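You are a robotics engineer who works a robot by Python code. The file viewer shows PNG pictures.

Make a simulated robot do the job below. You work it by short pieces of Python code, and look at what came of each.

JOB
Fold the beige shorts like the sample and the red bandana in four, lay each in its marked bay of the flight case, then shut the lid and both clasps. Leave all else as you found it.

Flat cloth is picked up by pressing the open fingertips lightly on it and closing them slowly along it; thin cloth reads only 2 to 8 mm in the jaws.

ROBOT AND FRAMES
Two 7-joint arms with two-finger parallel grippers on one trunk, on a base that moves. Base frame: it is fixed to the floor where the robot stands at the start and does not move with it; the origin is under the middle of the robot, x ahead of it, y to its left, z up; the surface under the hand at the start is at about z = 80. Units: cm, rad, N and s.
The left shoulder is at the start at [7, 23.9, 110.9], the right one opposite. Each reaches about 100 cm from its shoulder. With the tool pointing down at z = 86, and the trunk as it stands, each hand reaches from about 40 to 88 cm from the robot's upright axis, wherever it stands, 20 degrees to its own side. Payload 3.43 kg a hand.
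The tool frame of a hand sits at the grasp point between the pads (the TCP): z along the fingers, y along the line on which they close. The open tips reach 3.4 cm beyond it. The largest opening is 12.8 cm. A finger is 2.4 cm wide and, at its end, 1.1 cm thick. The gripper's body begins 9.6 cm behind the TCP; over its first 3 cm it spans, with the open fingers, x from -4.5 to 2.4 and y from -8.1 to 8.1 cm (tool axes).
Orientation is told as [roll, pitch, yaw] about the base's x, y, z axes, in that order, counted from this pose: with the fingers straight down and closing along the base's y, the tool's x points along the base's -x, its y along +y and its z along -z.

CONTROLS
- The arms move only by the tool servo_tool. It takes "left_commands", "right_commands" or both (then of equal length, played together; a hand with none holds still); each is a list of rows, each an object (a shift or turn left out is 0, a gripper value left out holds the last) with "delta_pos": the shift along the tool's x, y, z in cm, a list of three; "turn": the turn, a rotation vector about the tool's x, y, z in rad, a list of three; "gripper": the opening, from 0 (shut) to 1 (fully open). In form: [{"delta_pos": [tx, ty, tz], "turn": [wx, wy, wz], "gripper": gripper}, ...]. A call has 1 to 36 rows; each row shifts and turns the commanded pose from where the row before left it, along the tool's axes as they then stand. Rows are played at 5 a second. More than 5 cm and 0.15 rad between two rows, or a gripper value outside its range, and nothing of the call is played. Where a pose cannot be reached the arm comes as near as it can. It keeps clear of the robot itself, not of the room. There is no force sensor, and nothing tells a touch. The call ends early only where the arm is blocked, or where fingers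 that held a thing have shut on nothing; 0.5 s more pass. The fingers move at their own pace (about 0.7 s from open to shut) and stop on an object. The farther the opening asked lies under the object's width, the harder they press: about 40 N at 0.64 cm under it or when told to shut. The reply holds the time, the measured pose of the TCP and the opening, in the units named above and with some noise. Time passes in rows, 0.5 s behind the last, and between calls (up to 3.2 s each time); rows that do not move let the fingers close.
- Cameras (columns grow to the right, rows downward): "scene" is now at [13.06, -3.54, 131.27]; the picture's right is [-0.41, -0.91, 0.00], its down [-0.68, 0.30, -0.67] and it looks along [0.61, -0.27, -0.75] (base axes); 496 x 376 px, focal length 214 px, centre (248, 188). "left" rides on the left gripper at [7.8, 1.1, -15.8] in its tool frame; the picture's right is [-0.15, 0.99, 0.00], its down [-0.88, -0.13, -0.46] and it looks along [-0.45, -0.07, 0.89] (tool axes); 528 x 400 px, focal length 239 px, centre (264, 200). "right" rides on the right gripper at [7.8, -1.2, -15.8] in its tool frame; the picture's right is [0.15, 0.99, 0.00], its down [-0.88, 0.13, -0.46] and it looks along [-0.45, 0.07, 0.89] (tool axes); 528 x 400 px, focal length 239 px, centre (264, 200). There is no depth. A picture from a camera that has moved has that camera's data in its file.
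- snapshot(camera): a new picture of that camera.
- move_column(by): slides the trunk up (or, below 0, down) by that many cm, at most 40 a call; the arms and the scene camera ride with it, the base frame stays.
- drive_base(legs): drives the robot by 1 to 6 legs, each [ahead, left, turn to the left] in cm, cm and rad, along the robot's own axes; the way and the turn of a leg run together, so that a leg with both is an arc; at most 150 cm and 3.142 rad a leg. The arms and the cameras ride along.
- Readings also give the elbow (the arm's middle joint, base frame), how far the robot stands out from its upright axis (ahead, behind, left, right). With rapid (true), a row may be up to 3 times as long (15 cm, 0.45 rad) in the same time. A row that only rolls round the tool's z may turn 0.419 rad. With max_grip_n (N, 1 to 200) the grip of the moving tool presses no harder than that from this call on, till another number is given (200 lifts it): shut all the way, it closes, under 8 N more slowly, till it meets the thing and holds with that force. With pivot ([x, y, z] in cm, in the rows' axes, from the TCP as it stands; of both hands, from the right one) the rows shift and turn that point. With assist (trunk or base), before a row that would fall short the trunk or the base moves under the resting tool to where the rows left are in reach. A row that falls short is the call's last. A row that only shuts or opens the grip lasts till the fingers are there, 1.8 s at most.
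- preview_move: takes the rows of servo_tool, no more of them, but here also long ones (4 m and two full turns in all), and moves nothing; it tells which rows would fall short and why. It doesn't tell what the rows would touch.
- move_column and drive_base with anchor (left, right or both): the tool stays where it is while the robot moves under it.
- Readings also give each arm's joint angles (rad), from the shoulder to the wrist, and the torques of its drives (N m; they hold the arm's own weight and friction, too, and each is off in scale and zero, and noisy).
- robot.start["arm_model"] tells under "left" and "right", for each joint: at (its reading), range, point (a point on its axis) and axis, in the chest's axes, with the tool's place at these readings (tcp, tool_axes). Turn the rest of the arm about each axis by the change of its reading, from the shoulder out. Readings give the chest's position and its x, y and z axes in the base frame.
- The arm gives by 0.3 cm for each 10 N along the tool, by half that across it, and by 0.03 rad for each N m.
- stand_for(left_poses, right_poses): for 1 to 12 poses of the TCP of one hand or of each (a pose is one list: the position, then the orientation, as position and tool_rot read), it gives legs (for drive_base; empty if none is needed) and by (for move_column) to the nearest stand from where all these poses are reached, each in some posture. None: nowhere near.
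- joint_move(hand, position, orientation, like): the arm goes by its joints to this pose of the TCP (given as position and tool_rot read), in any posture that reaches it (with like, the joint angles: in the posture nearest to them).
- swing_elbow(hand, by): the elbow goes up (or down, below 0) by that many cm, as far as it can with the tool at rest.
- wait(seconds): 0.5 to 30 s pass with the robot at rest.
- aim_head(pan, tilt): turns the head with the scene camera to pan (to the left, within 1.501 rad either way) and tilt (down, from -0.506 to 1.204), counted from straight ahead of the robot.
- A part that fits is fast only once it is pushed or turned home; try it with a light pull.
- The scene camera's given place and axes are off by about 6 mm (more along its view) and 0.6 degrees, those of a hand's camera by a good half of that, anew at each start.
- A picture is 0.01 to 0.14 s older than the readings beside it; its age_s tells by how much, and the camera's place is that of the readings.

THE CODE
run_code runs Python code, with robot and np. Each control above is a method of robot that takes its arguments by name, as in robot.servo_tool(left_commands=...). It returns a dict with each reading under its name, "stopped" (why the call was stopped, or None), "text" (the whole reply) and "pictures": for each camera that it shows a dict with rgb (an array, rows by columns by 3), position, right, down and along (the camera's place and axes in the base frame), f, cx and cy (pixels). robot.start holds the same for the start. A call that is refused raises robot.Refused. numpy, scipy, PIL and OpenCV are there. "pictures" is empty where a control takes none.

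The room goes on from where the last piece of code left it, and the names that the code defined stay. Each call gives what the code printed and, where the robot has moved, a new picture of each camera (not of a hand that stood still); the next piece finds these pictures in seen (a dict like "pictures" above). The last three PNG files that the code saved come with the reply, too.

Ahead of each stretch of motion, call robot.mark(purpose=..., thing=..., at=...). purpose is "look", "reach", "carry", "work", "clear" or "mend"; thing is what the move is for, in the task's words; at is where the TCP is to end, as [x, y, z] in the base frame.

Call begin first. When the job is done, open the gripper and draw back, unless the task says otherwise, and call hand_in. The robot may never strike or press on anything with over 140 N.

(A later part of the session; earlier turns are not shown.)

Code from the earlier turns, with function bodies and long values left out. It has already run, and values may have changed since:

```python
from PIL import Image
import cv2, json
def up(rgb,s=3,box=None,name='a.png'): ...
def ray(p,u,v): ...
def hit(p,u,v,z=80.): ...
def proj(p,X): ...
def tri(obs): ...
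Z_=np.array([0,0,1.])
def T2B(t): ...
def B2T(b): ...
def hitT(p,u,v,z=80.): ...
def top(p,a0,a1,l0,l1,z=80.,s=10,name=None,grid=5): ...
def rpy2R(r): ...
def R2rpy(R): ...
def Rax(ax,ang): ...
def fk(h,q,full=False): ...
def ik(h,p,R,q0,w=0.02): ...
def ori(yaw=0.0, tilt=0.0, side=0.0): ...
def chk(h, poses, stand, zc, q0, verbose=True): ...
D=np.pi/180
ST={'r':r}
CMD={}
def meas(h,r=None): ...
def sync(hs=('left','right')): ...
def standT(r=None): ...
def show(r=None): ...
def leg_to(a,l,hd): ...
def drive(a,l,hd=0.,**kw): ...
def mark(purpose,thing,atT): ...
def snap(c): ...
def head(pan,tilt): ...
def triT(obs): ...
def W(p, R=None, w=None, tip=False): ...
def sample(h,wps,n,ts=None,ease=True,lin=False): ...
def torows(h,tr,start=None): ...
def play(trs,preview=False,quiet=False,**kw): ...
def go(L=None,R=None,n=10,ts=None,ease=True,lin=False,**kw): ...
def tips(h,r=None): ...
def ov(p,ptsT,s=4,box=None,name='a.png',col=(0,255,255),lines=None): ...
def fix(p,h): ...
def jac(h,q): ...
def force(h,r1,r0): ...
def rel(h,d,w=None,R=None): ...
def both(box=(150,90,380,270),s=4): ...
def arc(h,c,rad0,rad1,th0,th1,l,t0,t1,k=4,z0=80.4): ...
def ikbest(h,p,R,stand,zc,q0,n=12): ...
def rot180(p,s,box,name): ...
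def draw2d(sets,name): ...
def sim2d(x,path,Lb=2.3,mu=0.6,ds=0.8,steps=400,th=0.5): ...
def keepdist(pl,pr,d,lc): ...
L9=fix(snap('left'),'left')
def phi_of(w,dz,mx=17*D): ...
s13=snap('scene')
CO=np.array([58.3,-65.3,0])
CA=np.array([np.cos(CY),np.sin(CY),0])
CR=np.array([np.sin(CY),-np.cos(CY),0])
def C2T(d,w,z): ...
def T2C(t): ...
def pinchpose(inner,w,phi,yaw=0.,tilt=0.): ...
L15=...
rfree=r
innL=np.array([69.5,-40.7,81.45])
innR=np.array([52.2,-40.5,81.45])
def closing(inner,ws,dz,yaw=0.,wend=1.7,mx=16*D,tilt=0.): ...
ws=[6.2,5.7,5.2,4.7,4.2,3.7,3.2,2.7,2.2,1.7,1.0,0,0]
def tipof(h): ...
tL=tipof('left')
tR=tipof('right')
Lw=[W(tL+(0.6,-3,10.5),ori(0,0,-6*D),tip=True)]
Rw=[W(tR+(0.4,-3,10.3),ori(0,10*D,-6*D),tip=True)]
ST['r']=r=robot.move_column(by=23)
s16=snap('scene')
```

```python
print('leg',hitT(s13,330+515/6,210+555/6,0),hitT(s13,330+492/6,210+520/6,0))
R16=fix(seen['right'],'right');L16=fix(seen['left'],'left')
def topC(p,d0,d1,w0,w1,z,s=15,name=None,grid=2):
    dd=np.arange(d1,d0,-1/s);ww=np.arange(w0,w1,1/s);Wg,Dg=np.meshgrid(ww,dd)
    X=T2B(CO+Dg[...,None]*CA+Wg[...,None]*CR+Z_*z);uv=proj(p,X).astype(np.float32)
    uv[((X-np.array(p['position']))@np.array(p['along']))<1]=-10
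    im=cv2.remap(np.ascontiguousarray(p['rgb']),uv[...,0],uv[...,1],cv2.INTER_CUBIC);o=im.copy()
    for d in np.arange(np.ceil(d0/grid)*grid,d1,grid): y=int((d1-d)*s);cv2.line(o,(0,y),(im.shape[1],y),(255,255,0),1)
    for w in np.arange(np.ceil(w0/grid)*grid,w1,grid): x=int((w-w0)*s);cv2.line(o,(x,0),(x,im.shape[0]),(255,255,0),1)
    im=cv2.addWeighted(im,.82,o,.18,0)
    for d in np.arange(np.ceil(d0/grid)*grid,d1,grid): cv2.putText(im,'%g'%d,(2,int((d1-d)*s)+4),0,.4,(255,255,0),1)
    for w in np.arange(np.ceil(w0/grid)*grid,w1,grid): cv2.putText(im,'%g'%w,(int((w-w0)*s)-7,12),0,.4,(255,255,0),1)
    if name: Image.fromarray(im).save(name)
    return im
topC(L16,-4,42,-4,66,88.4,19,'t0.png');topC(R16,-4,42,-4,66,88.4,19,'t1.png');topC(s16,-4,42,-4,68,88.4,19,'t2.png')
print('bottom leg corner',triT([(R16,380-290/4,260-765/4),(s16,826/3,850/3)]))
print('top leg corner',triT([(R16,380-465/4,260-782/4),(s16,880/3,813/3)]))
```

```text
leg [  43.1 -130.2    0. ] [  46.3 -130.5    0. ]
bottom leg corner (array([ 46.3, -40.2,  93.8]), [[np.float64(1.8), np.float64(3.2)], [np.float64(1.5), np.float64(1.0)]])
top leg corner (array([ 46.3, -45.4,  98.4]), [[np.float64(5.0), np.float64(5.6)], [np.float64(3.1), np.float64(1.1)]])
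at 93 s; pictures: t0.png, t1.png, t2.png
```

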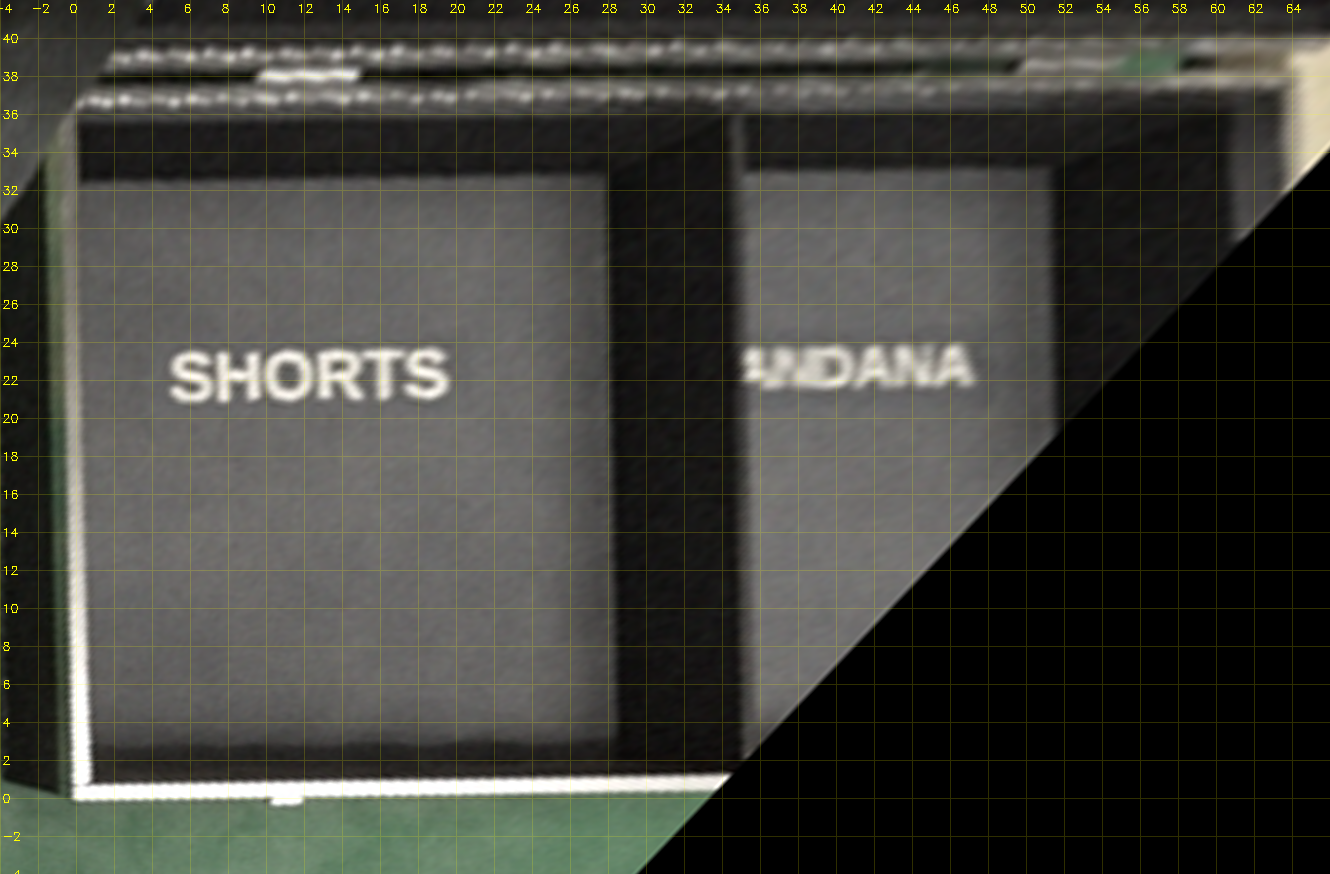

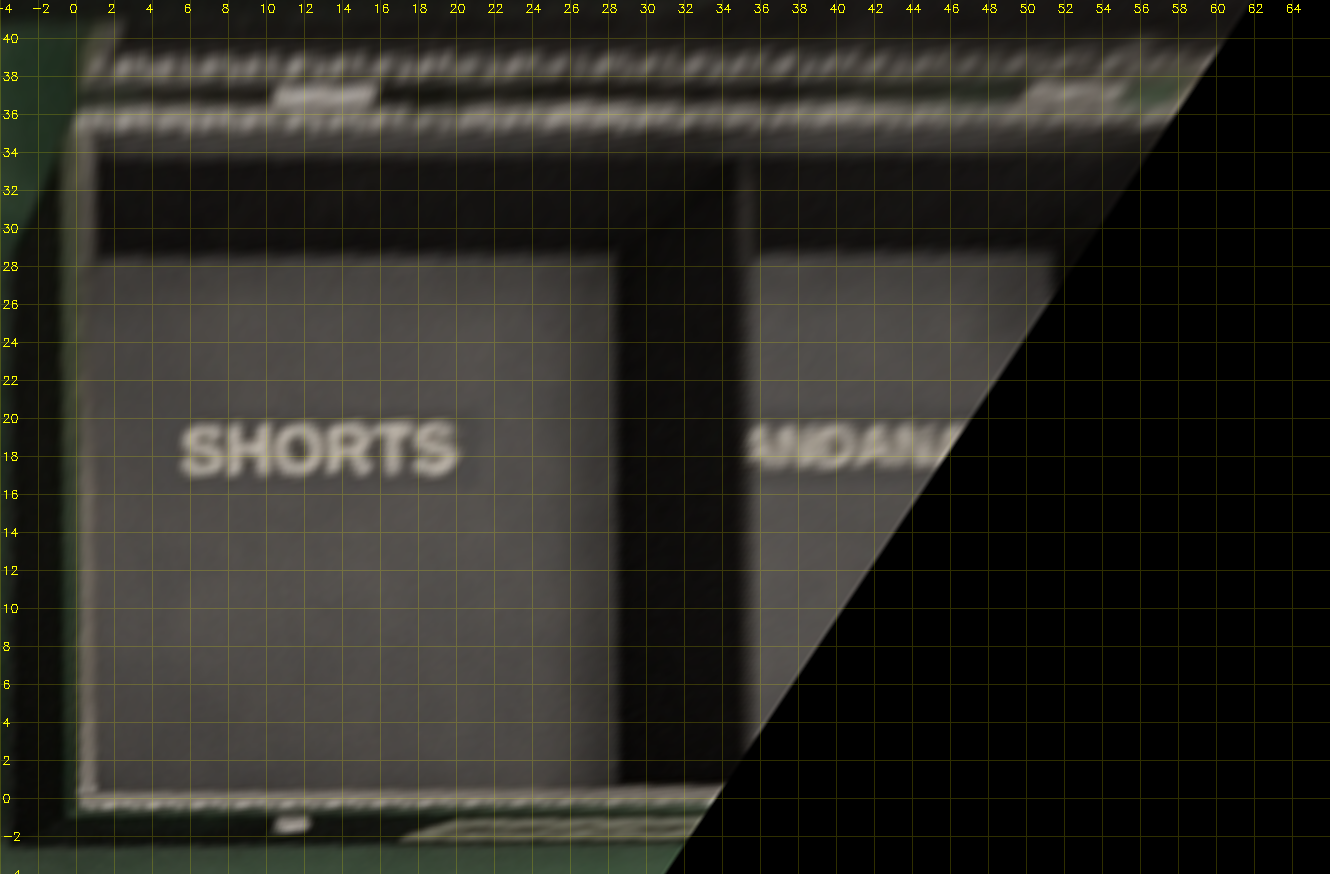

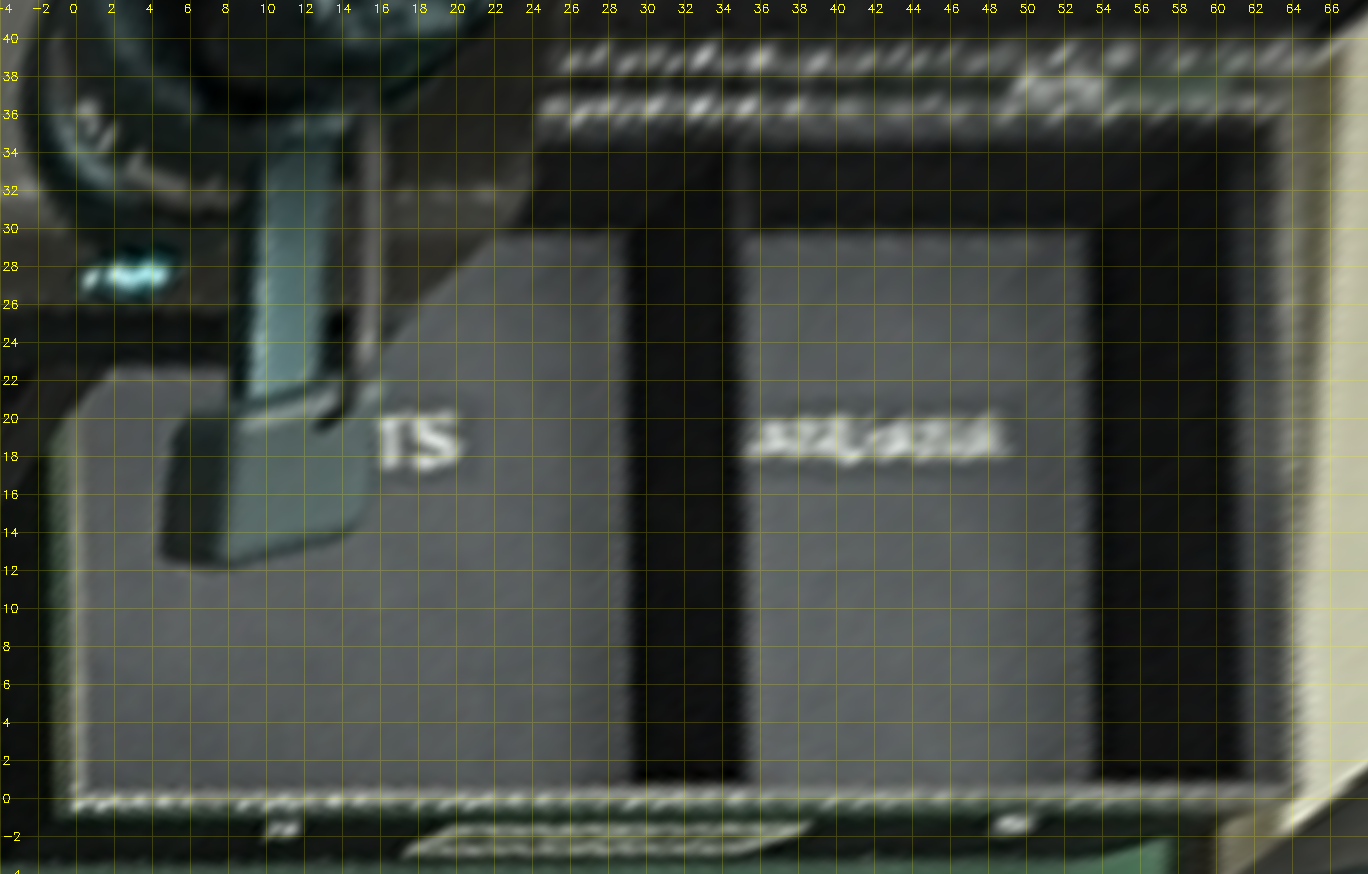

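```python
def px(p,d,w,z): return tuple(proj(p,T2B(C2T(d,w,z))))
def triC(obs):
    X,e=tri([(p,)+px(p,d,w,z) for p,d,w,z in obs]);return T2C(B2T(X)),[list(map(float,x)) for x in e]
print('S right end',triC([(L16,22.3,19.6,88.4),(R16,18.4,20.2,88.4),(s16,18.9,20.4,88.4)]))
print('floor corner',triC([(L16,32.8,27.9,88.4),(R16,28.6,28.3,88.4),(s16,29.8,29.0,88.4)]))
print('BL rim',triC([(L16,36.8,0.0,88.4),(R16,35.8,0.0,88.4)]))
print('catch L',triC([(L16,-0.1,11.1,88.4),(R16,-1.3,11.4,88.4),(s16,-1.6,10.9,88.4)]))
L15b=L15
for p in(L16,R16,s16): print(T2C(B2T(p['position'])))
Lq=fix(L9,'left')
for z in(80.8,81.5): print(z,[T2C(B2T(hit(L16,*px(L16,d,w,88.4),z))) for d,w in((2.8,10),(32.6,10),(18,28.2),(28,51.4))])
```

```text
S right end (array([25.7, 29.4, 79. ]), [[-1.2, 0.3], [2.0, 0.7], [0.6, 0.3]])
floor corner (array([38.8, 40.2, 78.2]), [[-0.6, 0.2], [1.7, 0.6], [0.7, 0.1]])
BL rim (array([38.3,  1.2, 86.3]), [[-0.0, 0.0], [0.0, -0.0]])
catch L (array([-0.5, 13.2, 85.9]), [[-0.3, -0.1], [1.6, 0.3], [0.6, -0.2]])
[  6.4 -25.  133. ]
[-14.3 -24.7 131.7]
[-30.8 -42.2 154.7]
80.8 [array([ 2.2, 16. , 80.8]), array([37.1, 16. , 80.8]), array([20. , 37.3, 80.8]), array([31.7, 64.4, 80.8])]
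81.5 [array([ 2.3, 15.4, 81.5]), array([36.7, 15.4, 81.5]), array([19.8, 36.4, 81.5]), array([31.4, 63.2, 81.5])]
at 93 s; pictures: none, as the robot has not moved
```

```python
CY=5.6*D;CA=np.array([np.cos(CY),np.sin(CY),0]);CR=np.array([np.sin(CY),-np.cos(CY),0])
RC=Rax([0,0,1],CY)
mark('carry','beige shorts',(79,-105,117.3))
r=drive(16.5,-92.3,CY)
print(T2C(tipof('left')),T2C(tipof('right')))
Lw=[W(C2T(28.7,31.5,112.5),RC@ori(0,0,-6*D),tip=True)];Rw=[W(C2T(11.3,31.3,112.5),RC@ori(0,10*D,-6*D),tip=True)]
pv=go(Lw,Rw,n=10,preview=True)
```

```text
t 96.6 stopped None stand [ 16.995 -93.997   0.107] chest z 133.58
  left [  79.17 -106.74  117.36] tip [  79.2  -107.09  113.98] w 1.2   meas-cmd [0. 0. 0.] rot [0. 0. 0.]
     q [1.635, -0.122, -1.449, 1.21, 1.616, -1.595, 1.332] tau [31.79, 3.54, 9.18, -2.41, -0.56, 0.41, 0.1] elb [ 64. -74. 137.]
  right [  61.27 -108.38  117.37] tip [  61.89 -108.66  114.04] w 0.87   meas-cmd [0. 0. 0.] rot [0. 0. 0.]
     q [1.792, 0.719, -1.564, 2.47, -1.504, 1.67, -1.403] tau [20.68, -2.23, 8.24, 0.49, 0.71, -0.1, -0.02] elb [  63. -139.  141.]
[ 16.7  43.6 114. ] [ -0.7  43.5 114. ]
rows 10 max step 2.20 turn 0.001
every row is in reach
at 97 s; pictures: scene, right, left
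```

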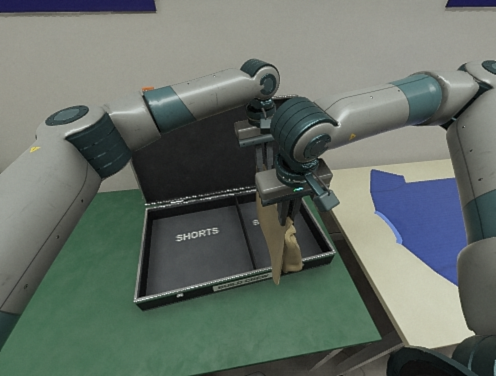

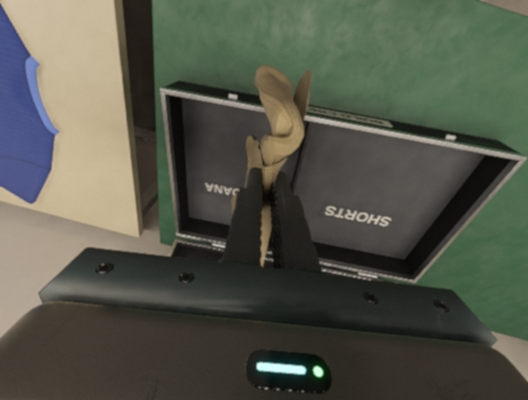

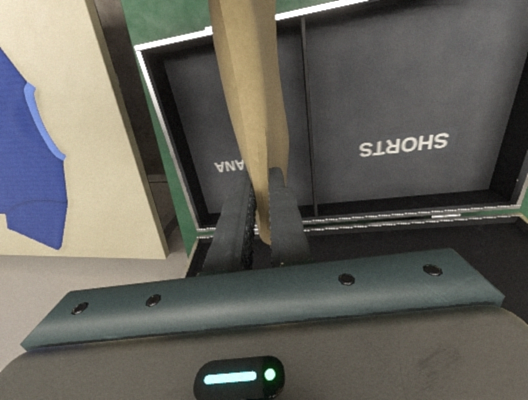

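```python
R17=fix(snap('right'),'right');L17=fix(snap('left'),'left');s17=snap('scene')
topC(L17,-4,42,-4,68,88.4,19,'t0.png');topC(R17,-4,42,-4,68,88.4,19,'t1.png');topC(s17,-4,42,-4,68,88.4,19,'t2.png')
for p in(L17,R17,s17): print(T2C(B2T(p['position'])))
```

```text
[  8.9  40.3 132.9]
[-11.6  42.7 131.7]
[-29.8  26.9 154.8]
at 100 s; pictures: t0.png, t1.png, t2.png
```

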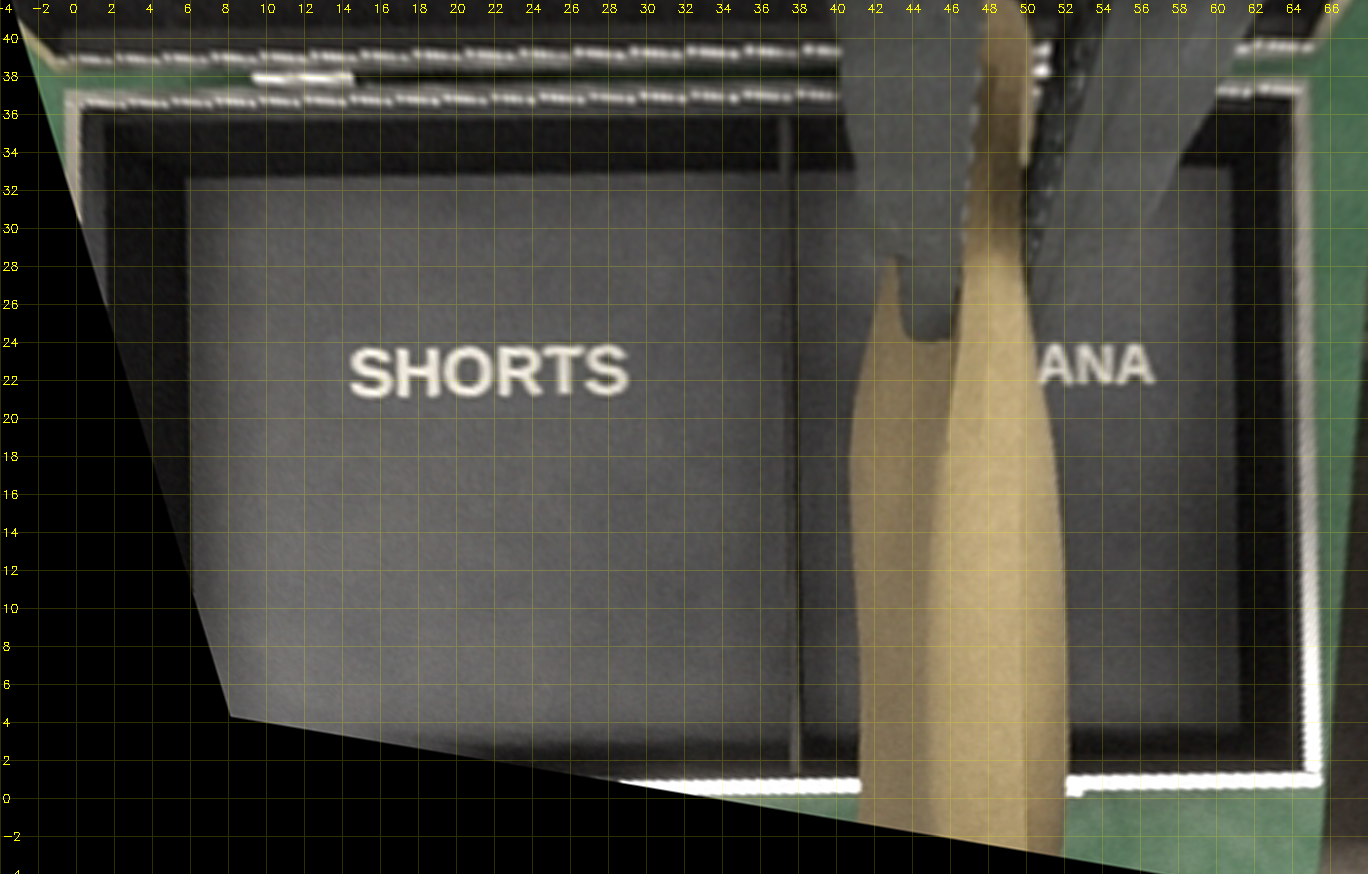

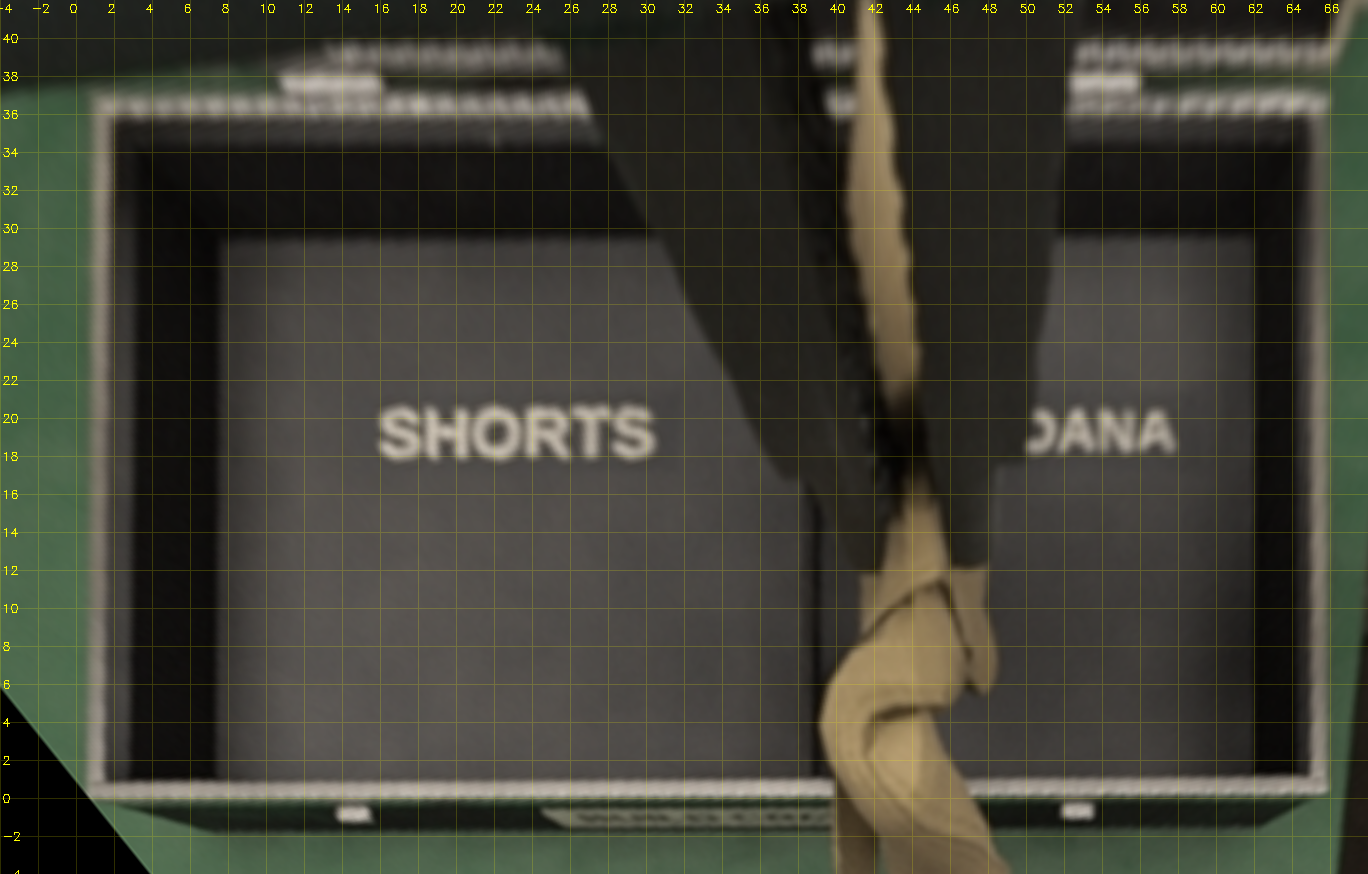

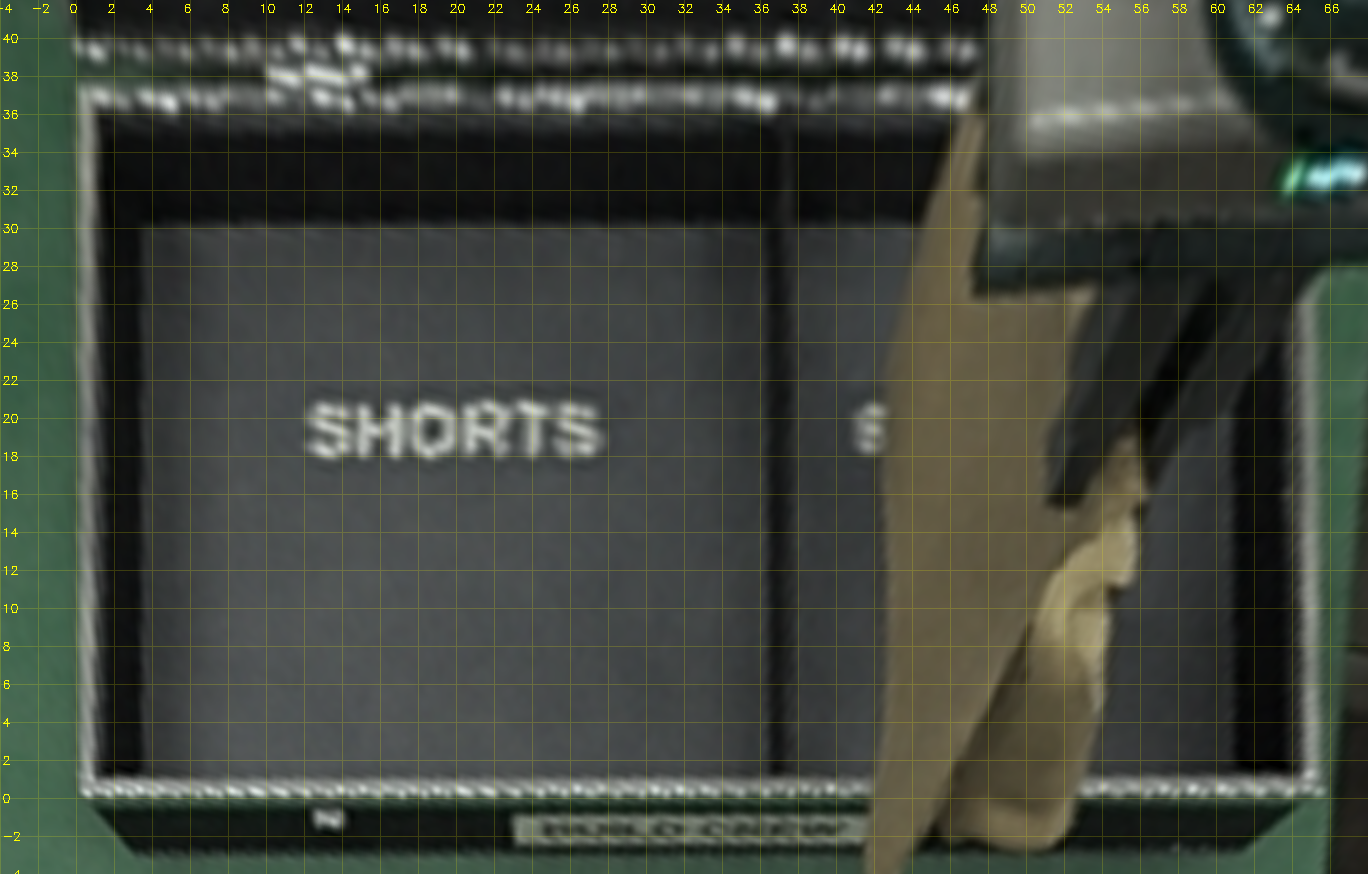

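```python
oLc=RC@ori(0,0,-6*D);oRc=RC@ori(0,10*D,-6*D)
Lw=[W(C2T(28.3,34.2,113),oLc,tip=True),W(C2T(29.5,33.2,109.5),oLc,tip=True),W(C2T(29.5,33.0,104.3),oLc,tip=True)]
Rw=[W(C2T(10.9,34.1,113),oRc,tip=True),W(C2T(12.1,33.1,109.5),oRc,tip=True),W(C2T(12.1,32.9,104.3),oRc,tip=True)]
pv=go(Lw,Rw,n=15,preview=True)
if 'every row' in pv['text']:
    mark('carry','beige shorts',Lw[-1][0])
    r=go(Lw,Rw,n=15)
    R18=snap('right');L18=snap('left');s18=snap('scene')
    rot180(R18,4,(100,0,420,260),'s1.png');rot180(L18,4,(100,0,420,280),'s2.png');up(s18['rgb'],5,(110,130,350,330),name='s0.png')
```

```text
rows 15 max step 2.48 turn 0.001
every row is in reach
rows 15 max step 2.48 turn 0.001
t 103.1 stopped None stand [ 16.985 -94.117   0.107] chest z 133.67
  left [ 90.76 -94.7  107.65] tip [ 90.79 -95.06 104.27] w 1.2   meas-cmd [-0.09  0.21 -0.03] rot [-0.001  0.002  0.002]
     q [1.504, -0.044, -1.491, 0.874, 1.531, -1.506, 0.906] tau [34.98, 0.56, 7.18, -0.97, -0.21, 0.5, 0.05] elb [ 64. -70. 131.]
  right [ 72.92 -96.41 107.59] tip [ 73.54 -96.7  104.26] w 0.87   meas-cmd [-0.01  0.16 -0.04] rot [0.001 0.001 0.005]
     q [1.6, 0.438, -1.684, 2.004, -1.768, 1.573, -1.574] tau [25.97, -0.16, 10.43, 1.97, 0.21, -0.01, 0.01] elb [  68. -128.  134.]
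at 103 s; pictures: scene, right, left, s1.png, s2.png, s0.png
```

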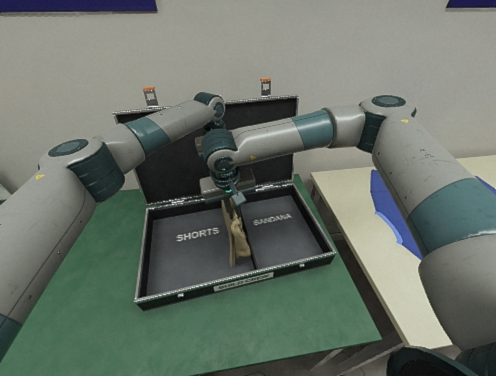

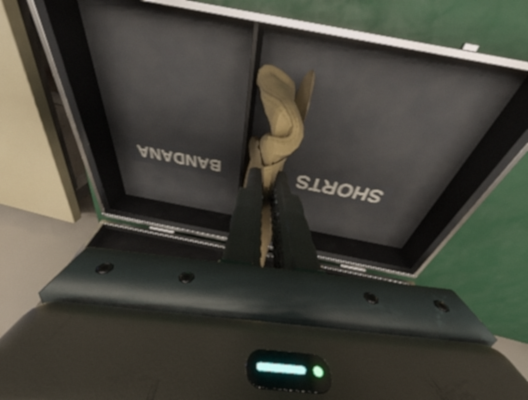

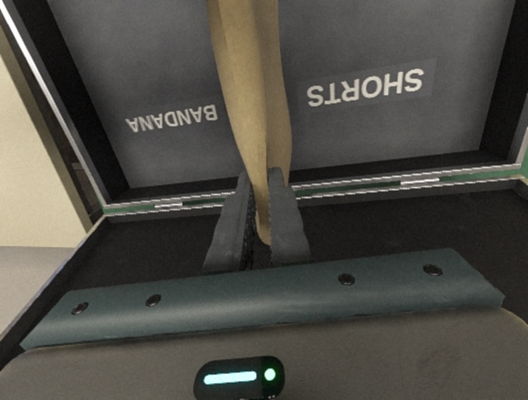

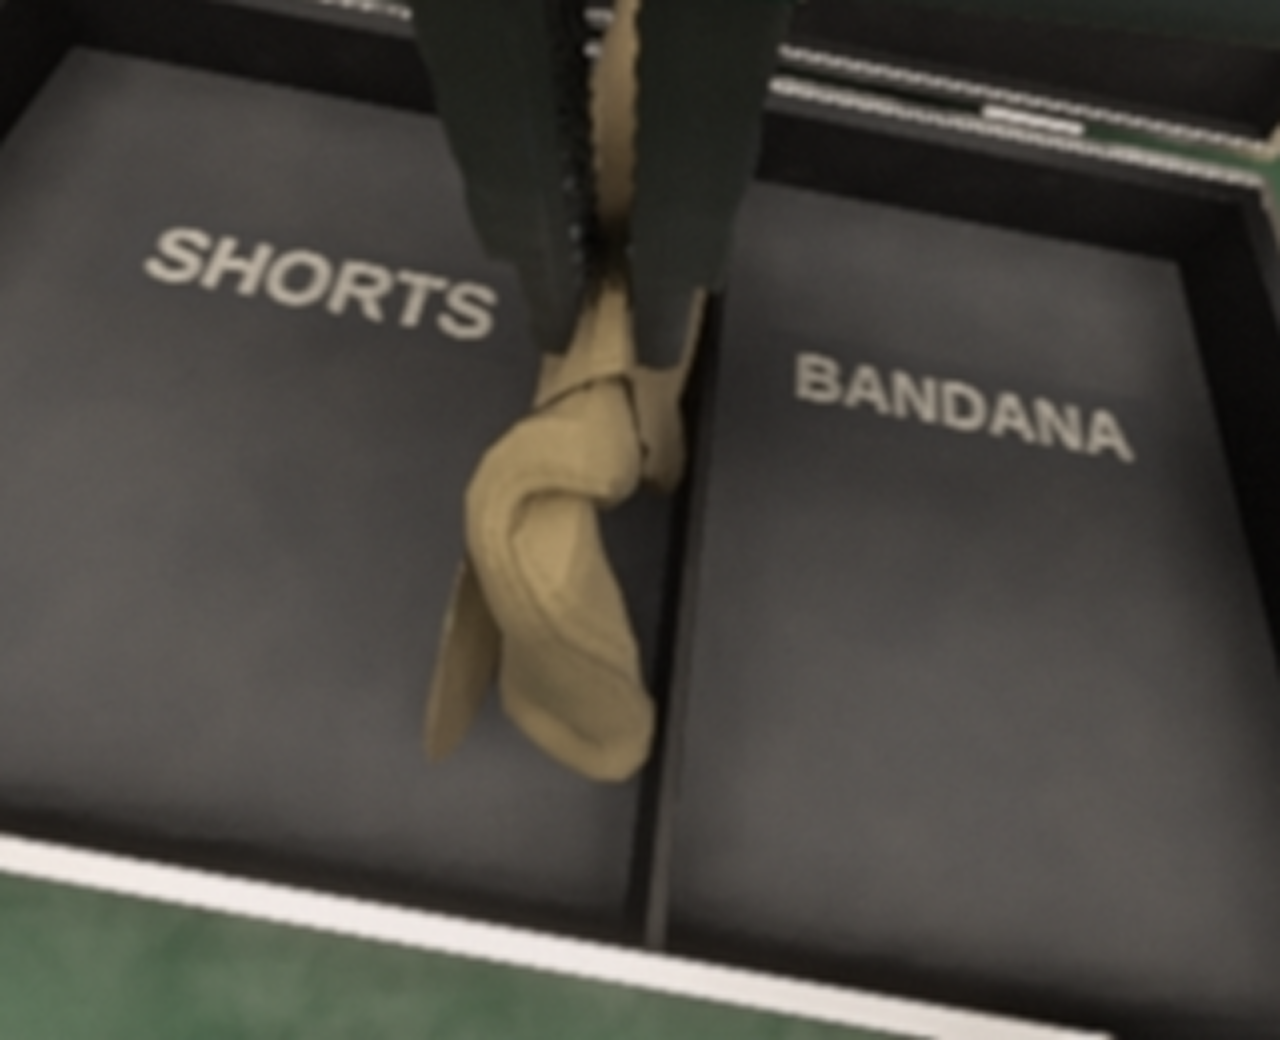

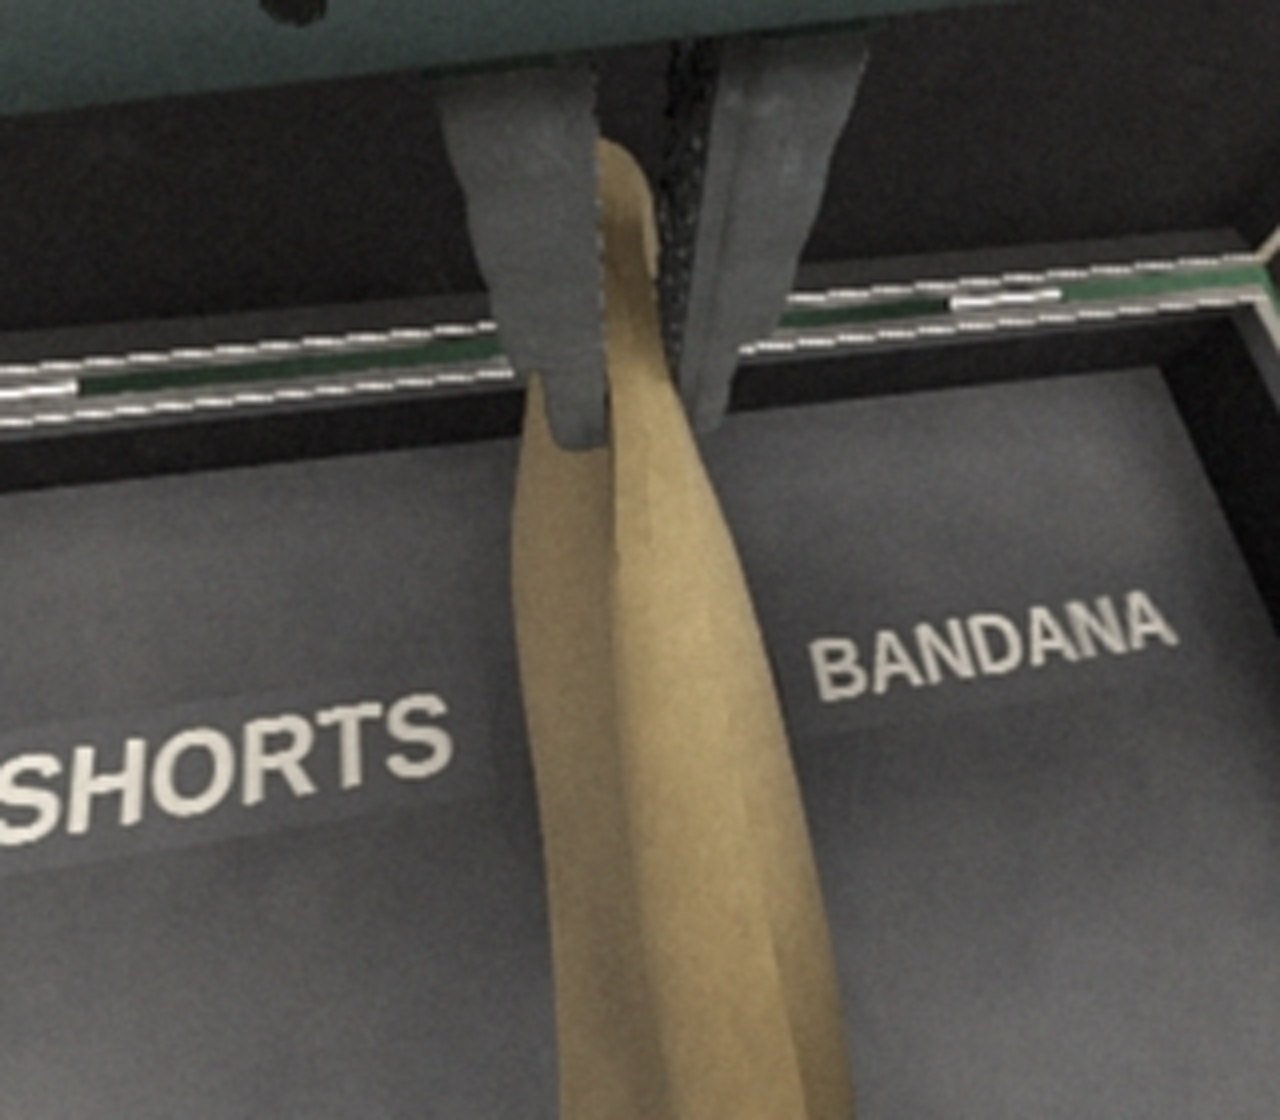

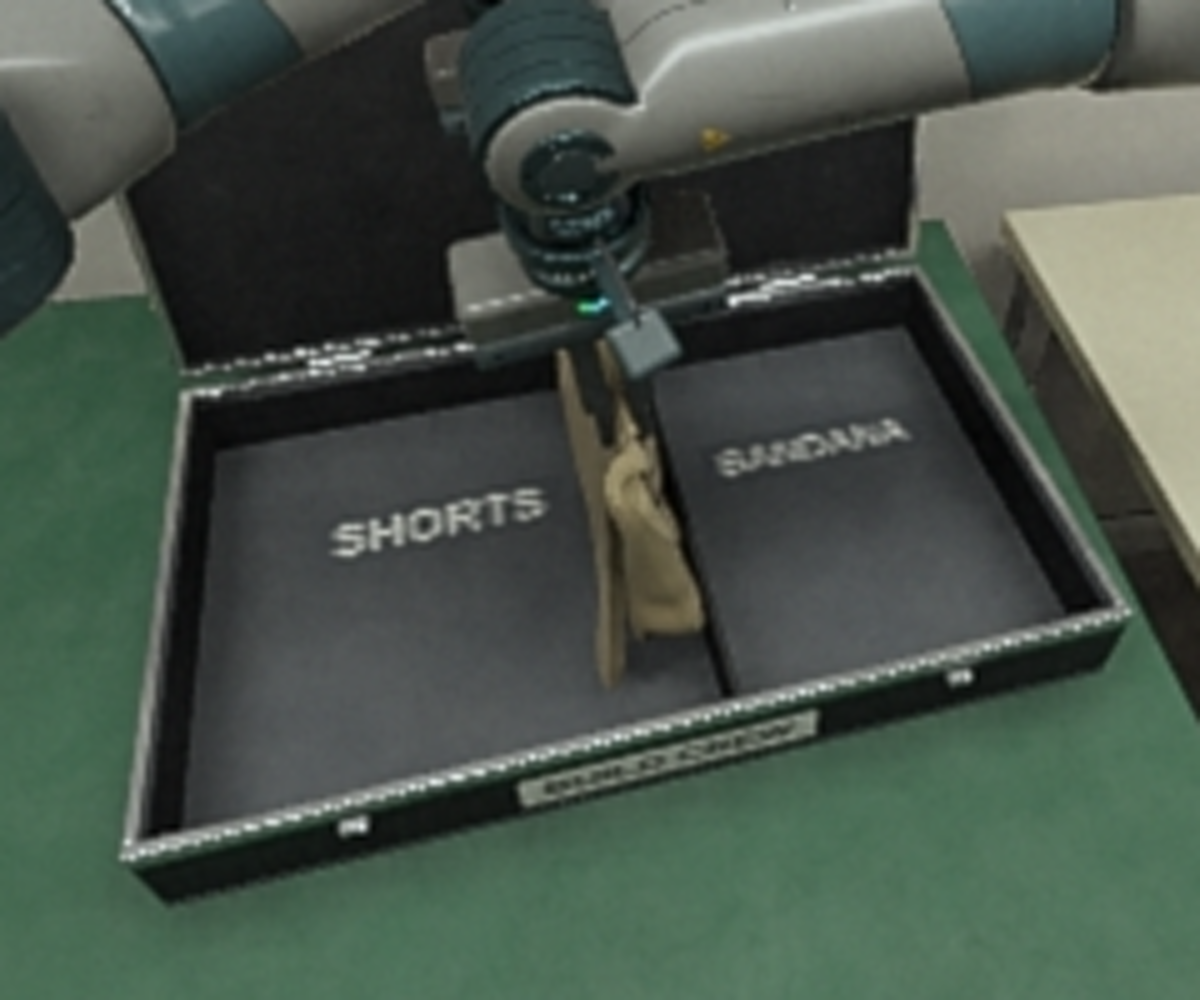

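```python
oL2=RC@ori(0,0,-12*D);oR2=RC@ori(0,10*D,-12*D)
Lw=[W(C2T(29.5,29.5,101.6),oLc,tip=True),W(C2T(29.5,21,93.3),oLc,tip=True),W(C2T(29.4,10.5,82.6),oL2,tip=True)]
Rw=[W(C2T(12.1,29.5,101.6),oRc,tip=True),W(C2T(12.1,21,93.3),oRc,tip=True),W(C2T(12.1,10.4,82.8),oR2,tip=True)]
pv=go(Lw,Rw,n=18,preview=True)
if 'every row' in pv['text']:
    mark('carry','beige shorts',Lw[-1][0])
    r=go(Lw,Rw,n=18)
    R18=snap('right');L18=snap('left');s18=snap('scene')
    topC(R18,-2,40,-2,40,82,22,'t1.png');topC(L18,-2,40,-2,40,82,22,'t2.png');up(s18['rgb'],5,(110,130,350,330),name='s0.png')
```

```text
rows 18 max step 2.26 turn 0.015
every row is in reach
rows 18 max step 2.26 turn 0.015
t 108.3 stopped None stand [ 16.989 -94.127   0.107] chest z 133.66
  left [ 88.39 -71.86  86.11] tip [ 88.45 -72.58  82.79] w 1.2   meas-cmd [-0.13  0.31  0.18] rot [-0.004  0.003  0.   ]
     q [1.192, 0.37, -1.504, 0.995, 1.492, -1.197, 0.581] tau [30.16, 3.07, 6.7, 0.16, -0.24, 0.19, 0.07] elb [ 58. -53. 119.]
  right [ 70.61 -73.58  86.21] tip [ 71.28 -74.24  82.94] w 0.9   meas-cmd [-0.09  0.25  0.13] rot [-0.007 -0.003 -0.001]
     q [1.265, -0.211, -1.878, 1.225, -1.974, 1.461, -1.593] tau [23.11, -4.66, 8.32, 3.63, 0.23, -0.41, -0.04] elb [  64. -101.  120.]
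at 108 s; pictures: scene, right, left, t1.png, t2.png, s0.png
```

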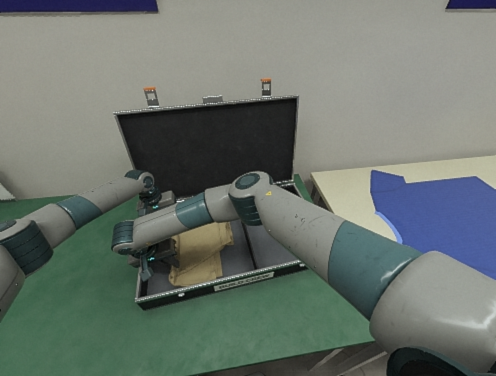

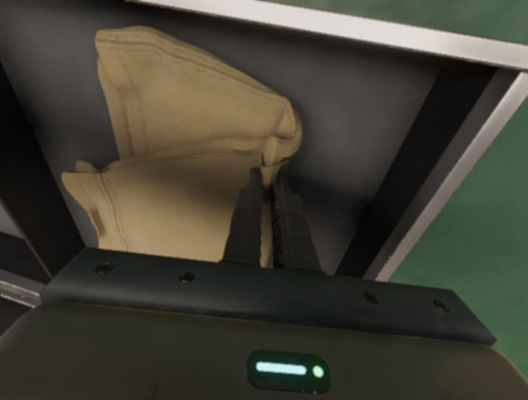

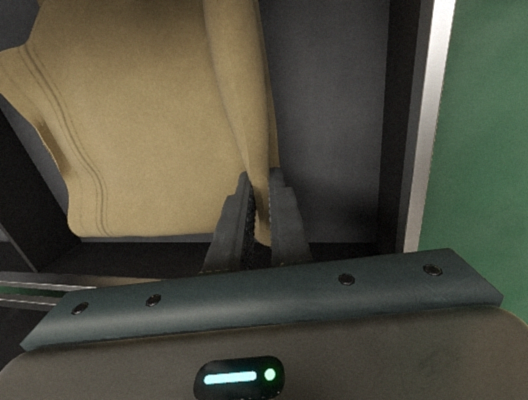

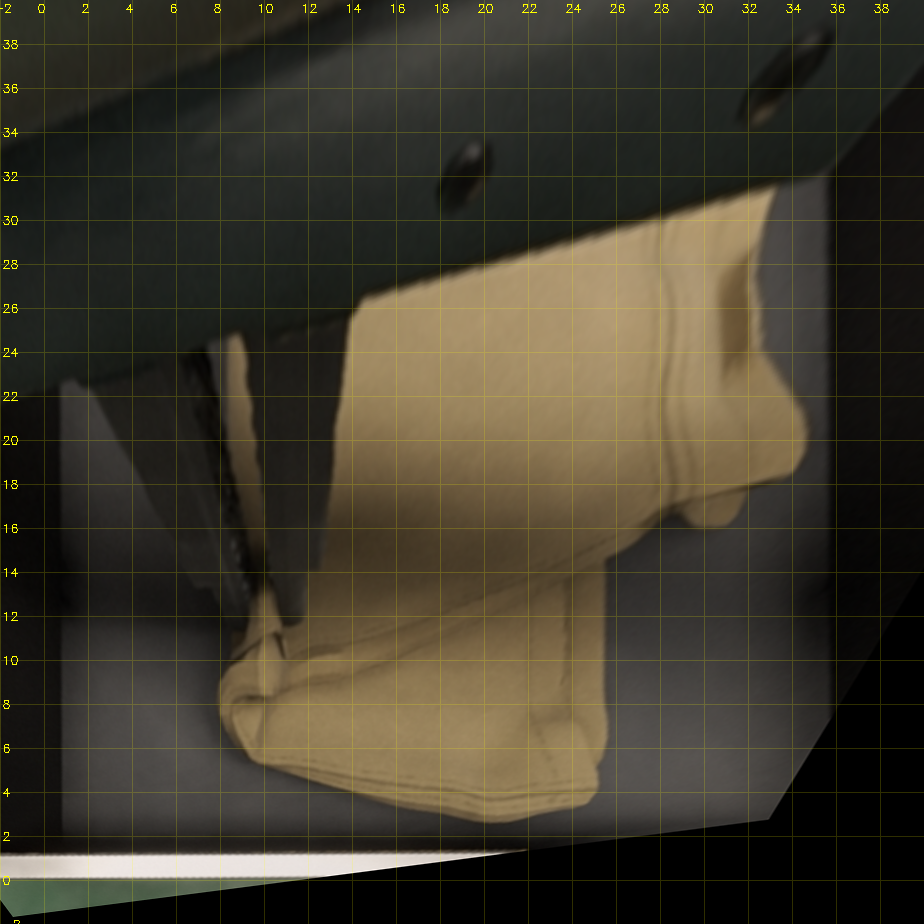

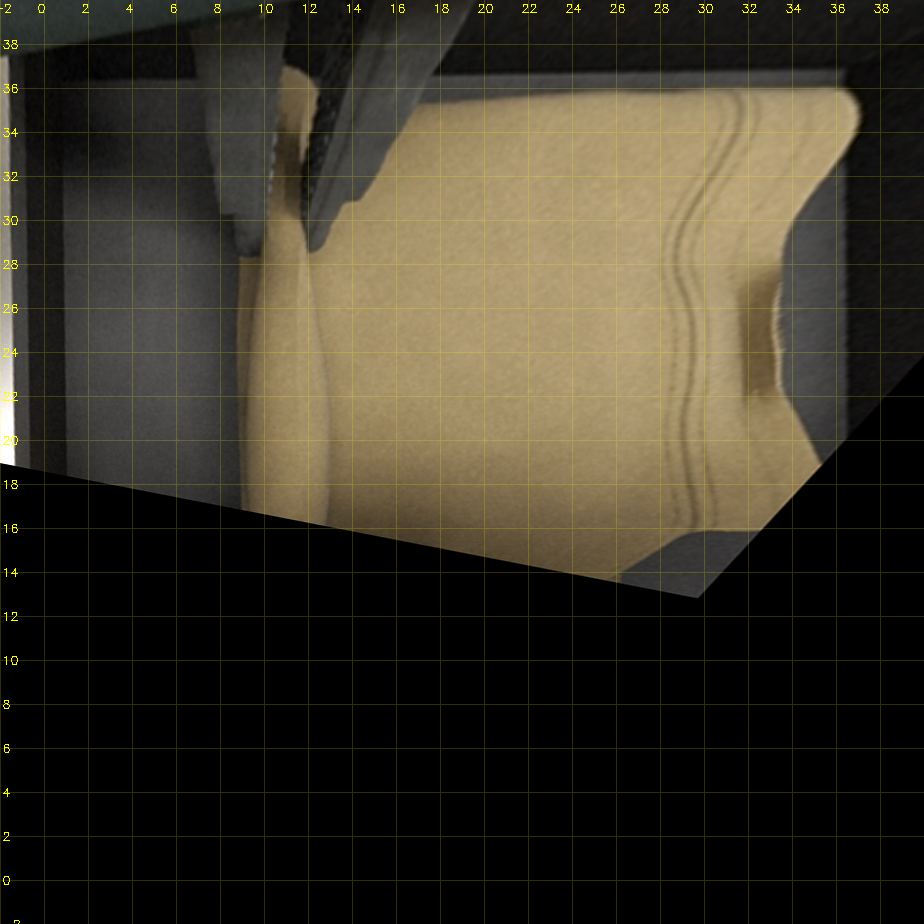

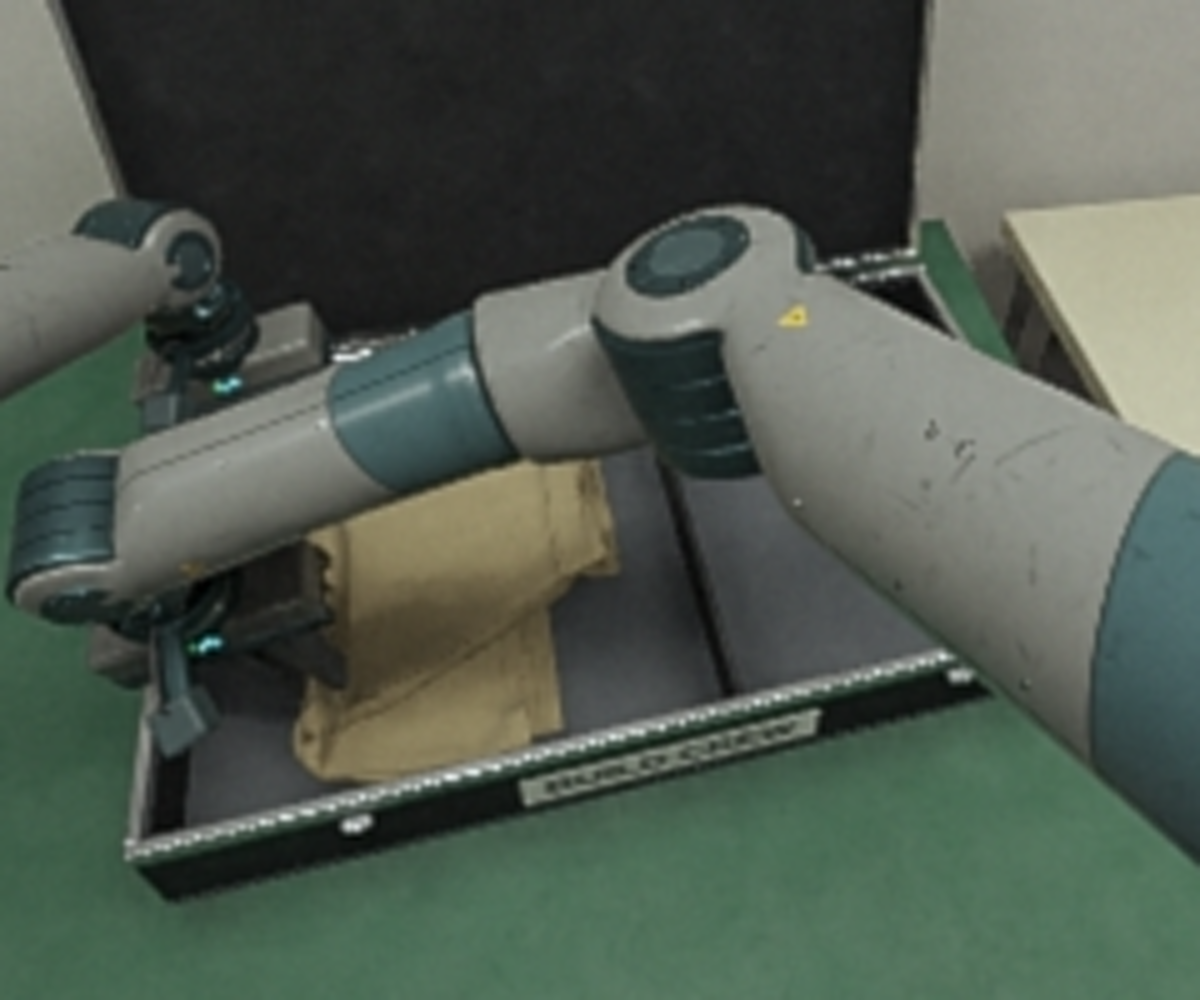

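```python
def ppC(d,w,z,op,phi,tilt=0.):
    return pinchpose(C2T(d,w,z),op,phi,yaw=CY,tilt=tilt)
Lw=[ppC(29.4,11.1,82.2,2.6,11*D),ppC(29.4,11.1,82.1,5.6,7*D),ppC(29.2,11.1,86,5.8,5*D),ppC(27,11,98,5.5,0)]
Rw=[ppC(12.1,11.0,82.2,2.6,11*D,10*D),ppC(12.1,11.0,82.1,5.6,7*D,10*D),ppC(11.9,11.0,86,5.8,5*D,10*D),ppC(9,16,98,5.5,0,10*D)]
pv=go(Lw,Rw,n=13,ts=[2,6,8.5,13],ease=False,preview=True)
if 'every row' in pv['text']:
    mark('clear','beige shorts',Lw[-1][0])
    r=go(Lw,Rw,n=13,ts=[2,6,8.5,13],ease=False)
    R18=snap('right');L18=snap('left');s18=snap('scene')
    topC(R18,-2,40,-2,40,82,22,'t1.png');topC(L18,-2,40,-2,40,82,22,'t2.png');up(s18['rgb'],5,(110,130,350,330),name='s0.png')
```

```text
rows 13 max step 3.91 turn 0.019
every row is in reach
rows 13 max step 3.91 turn 0.019
t 112.6 stopped None stand [ 16.985 -94.117   0.107] chest z 133.53
  left [ 85.81 -70.83 101.4 ] tip [ 85.81 -70.83  98.  ] w 5.64   meas-cmd [-0.17  0.05  0.  ] rot [-0.002 -0.002  0.   ]
     q [1.438, 0.452, -1.566, 1.337, 1.463, -1.489, 0.881] tau [31.62, 0.54, 8.85, -0.88, 0.13, 0.02, 0.1] elb [ 59. -50. 128.]
  right [ 67.87 -77.61 101.55] tip [ 68.47 -77.57  98.2 ] w 5.61   meas-cmd [-0.09  0.06 -0.01] rot [-0.005 -0.002  0.001]
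     q [1.47, 0.044, -1.689, 1.759, -1.873, 1.504, -1.391] tau [26.78, 0.22, 10.6, 2.42, -0.04, -0.06, -0.04] elb [  69. -111.  129.]
at 113 s; pictures: scene, right, left, t1.png, t2.png, s0.png
```

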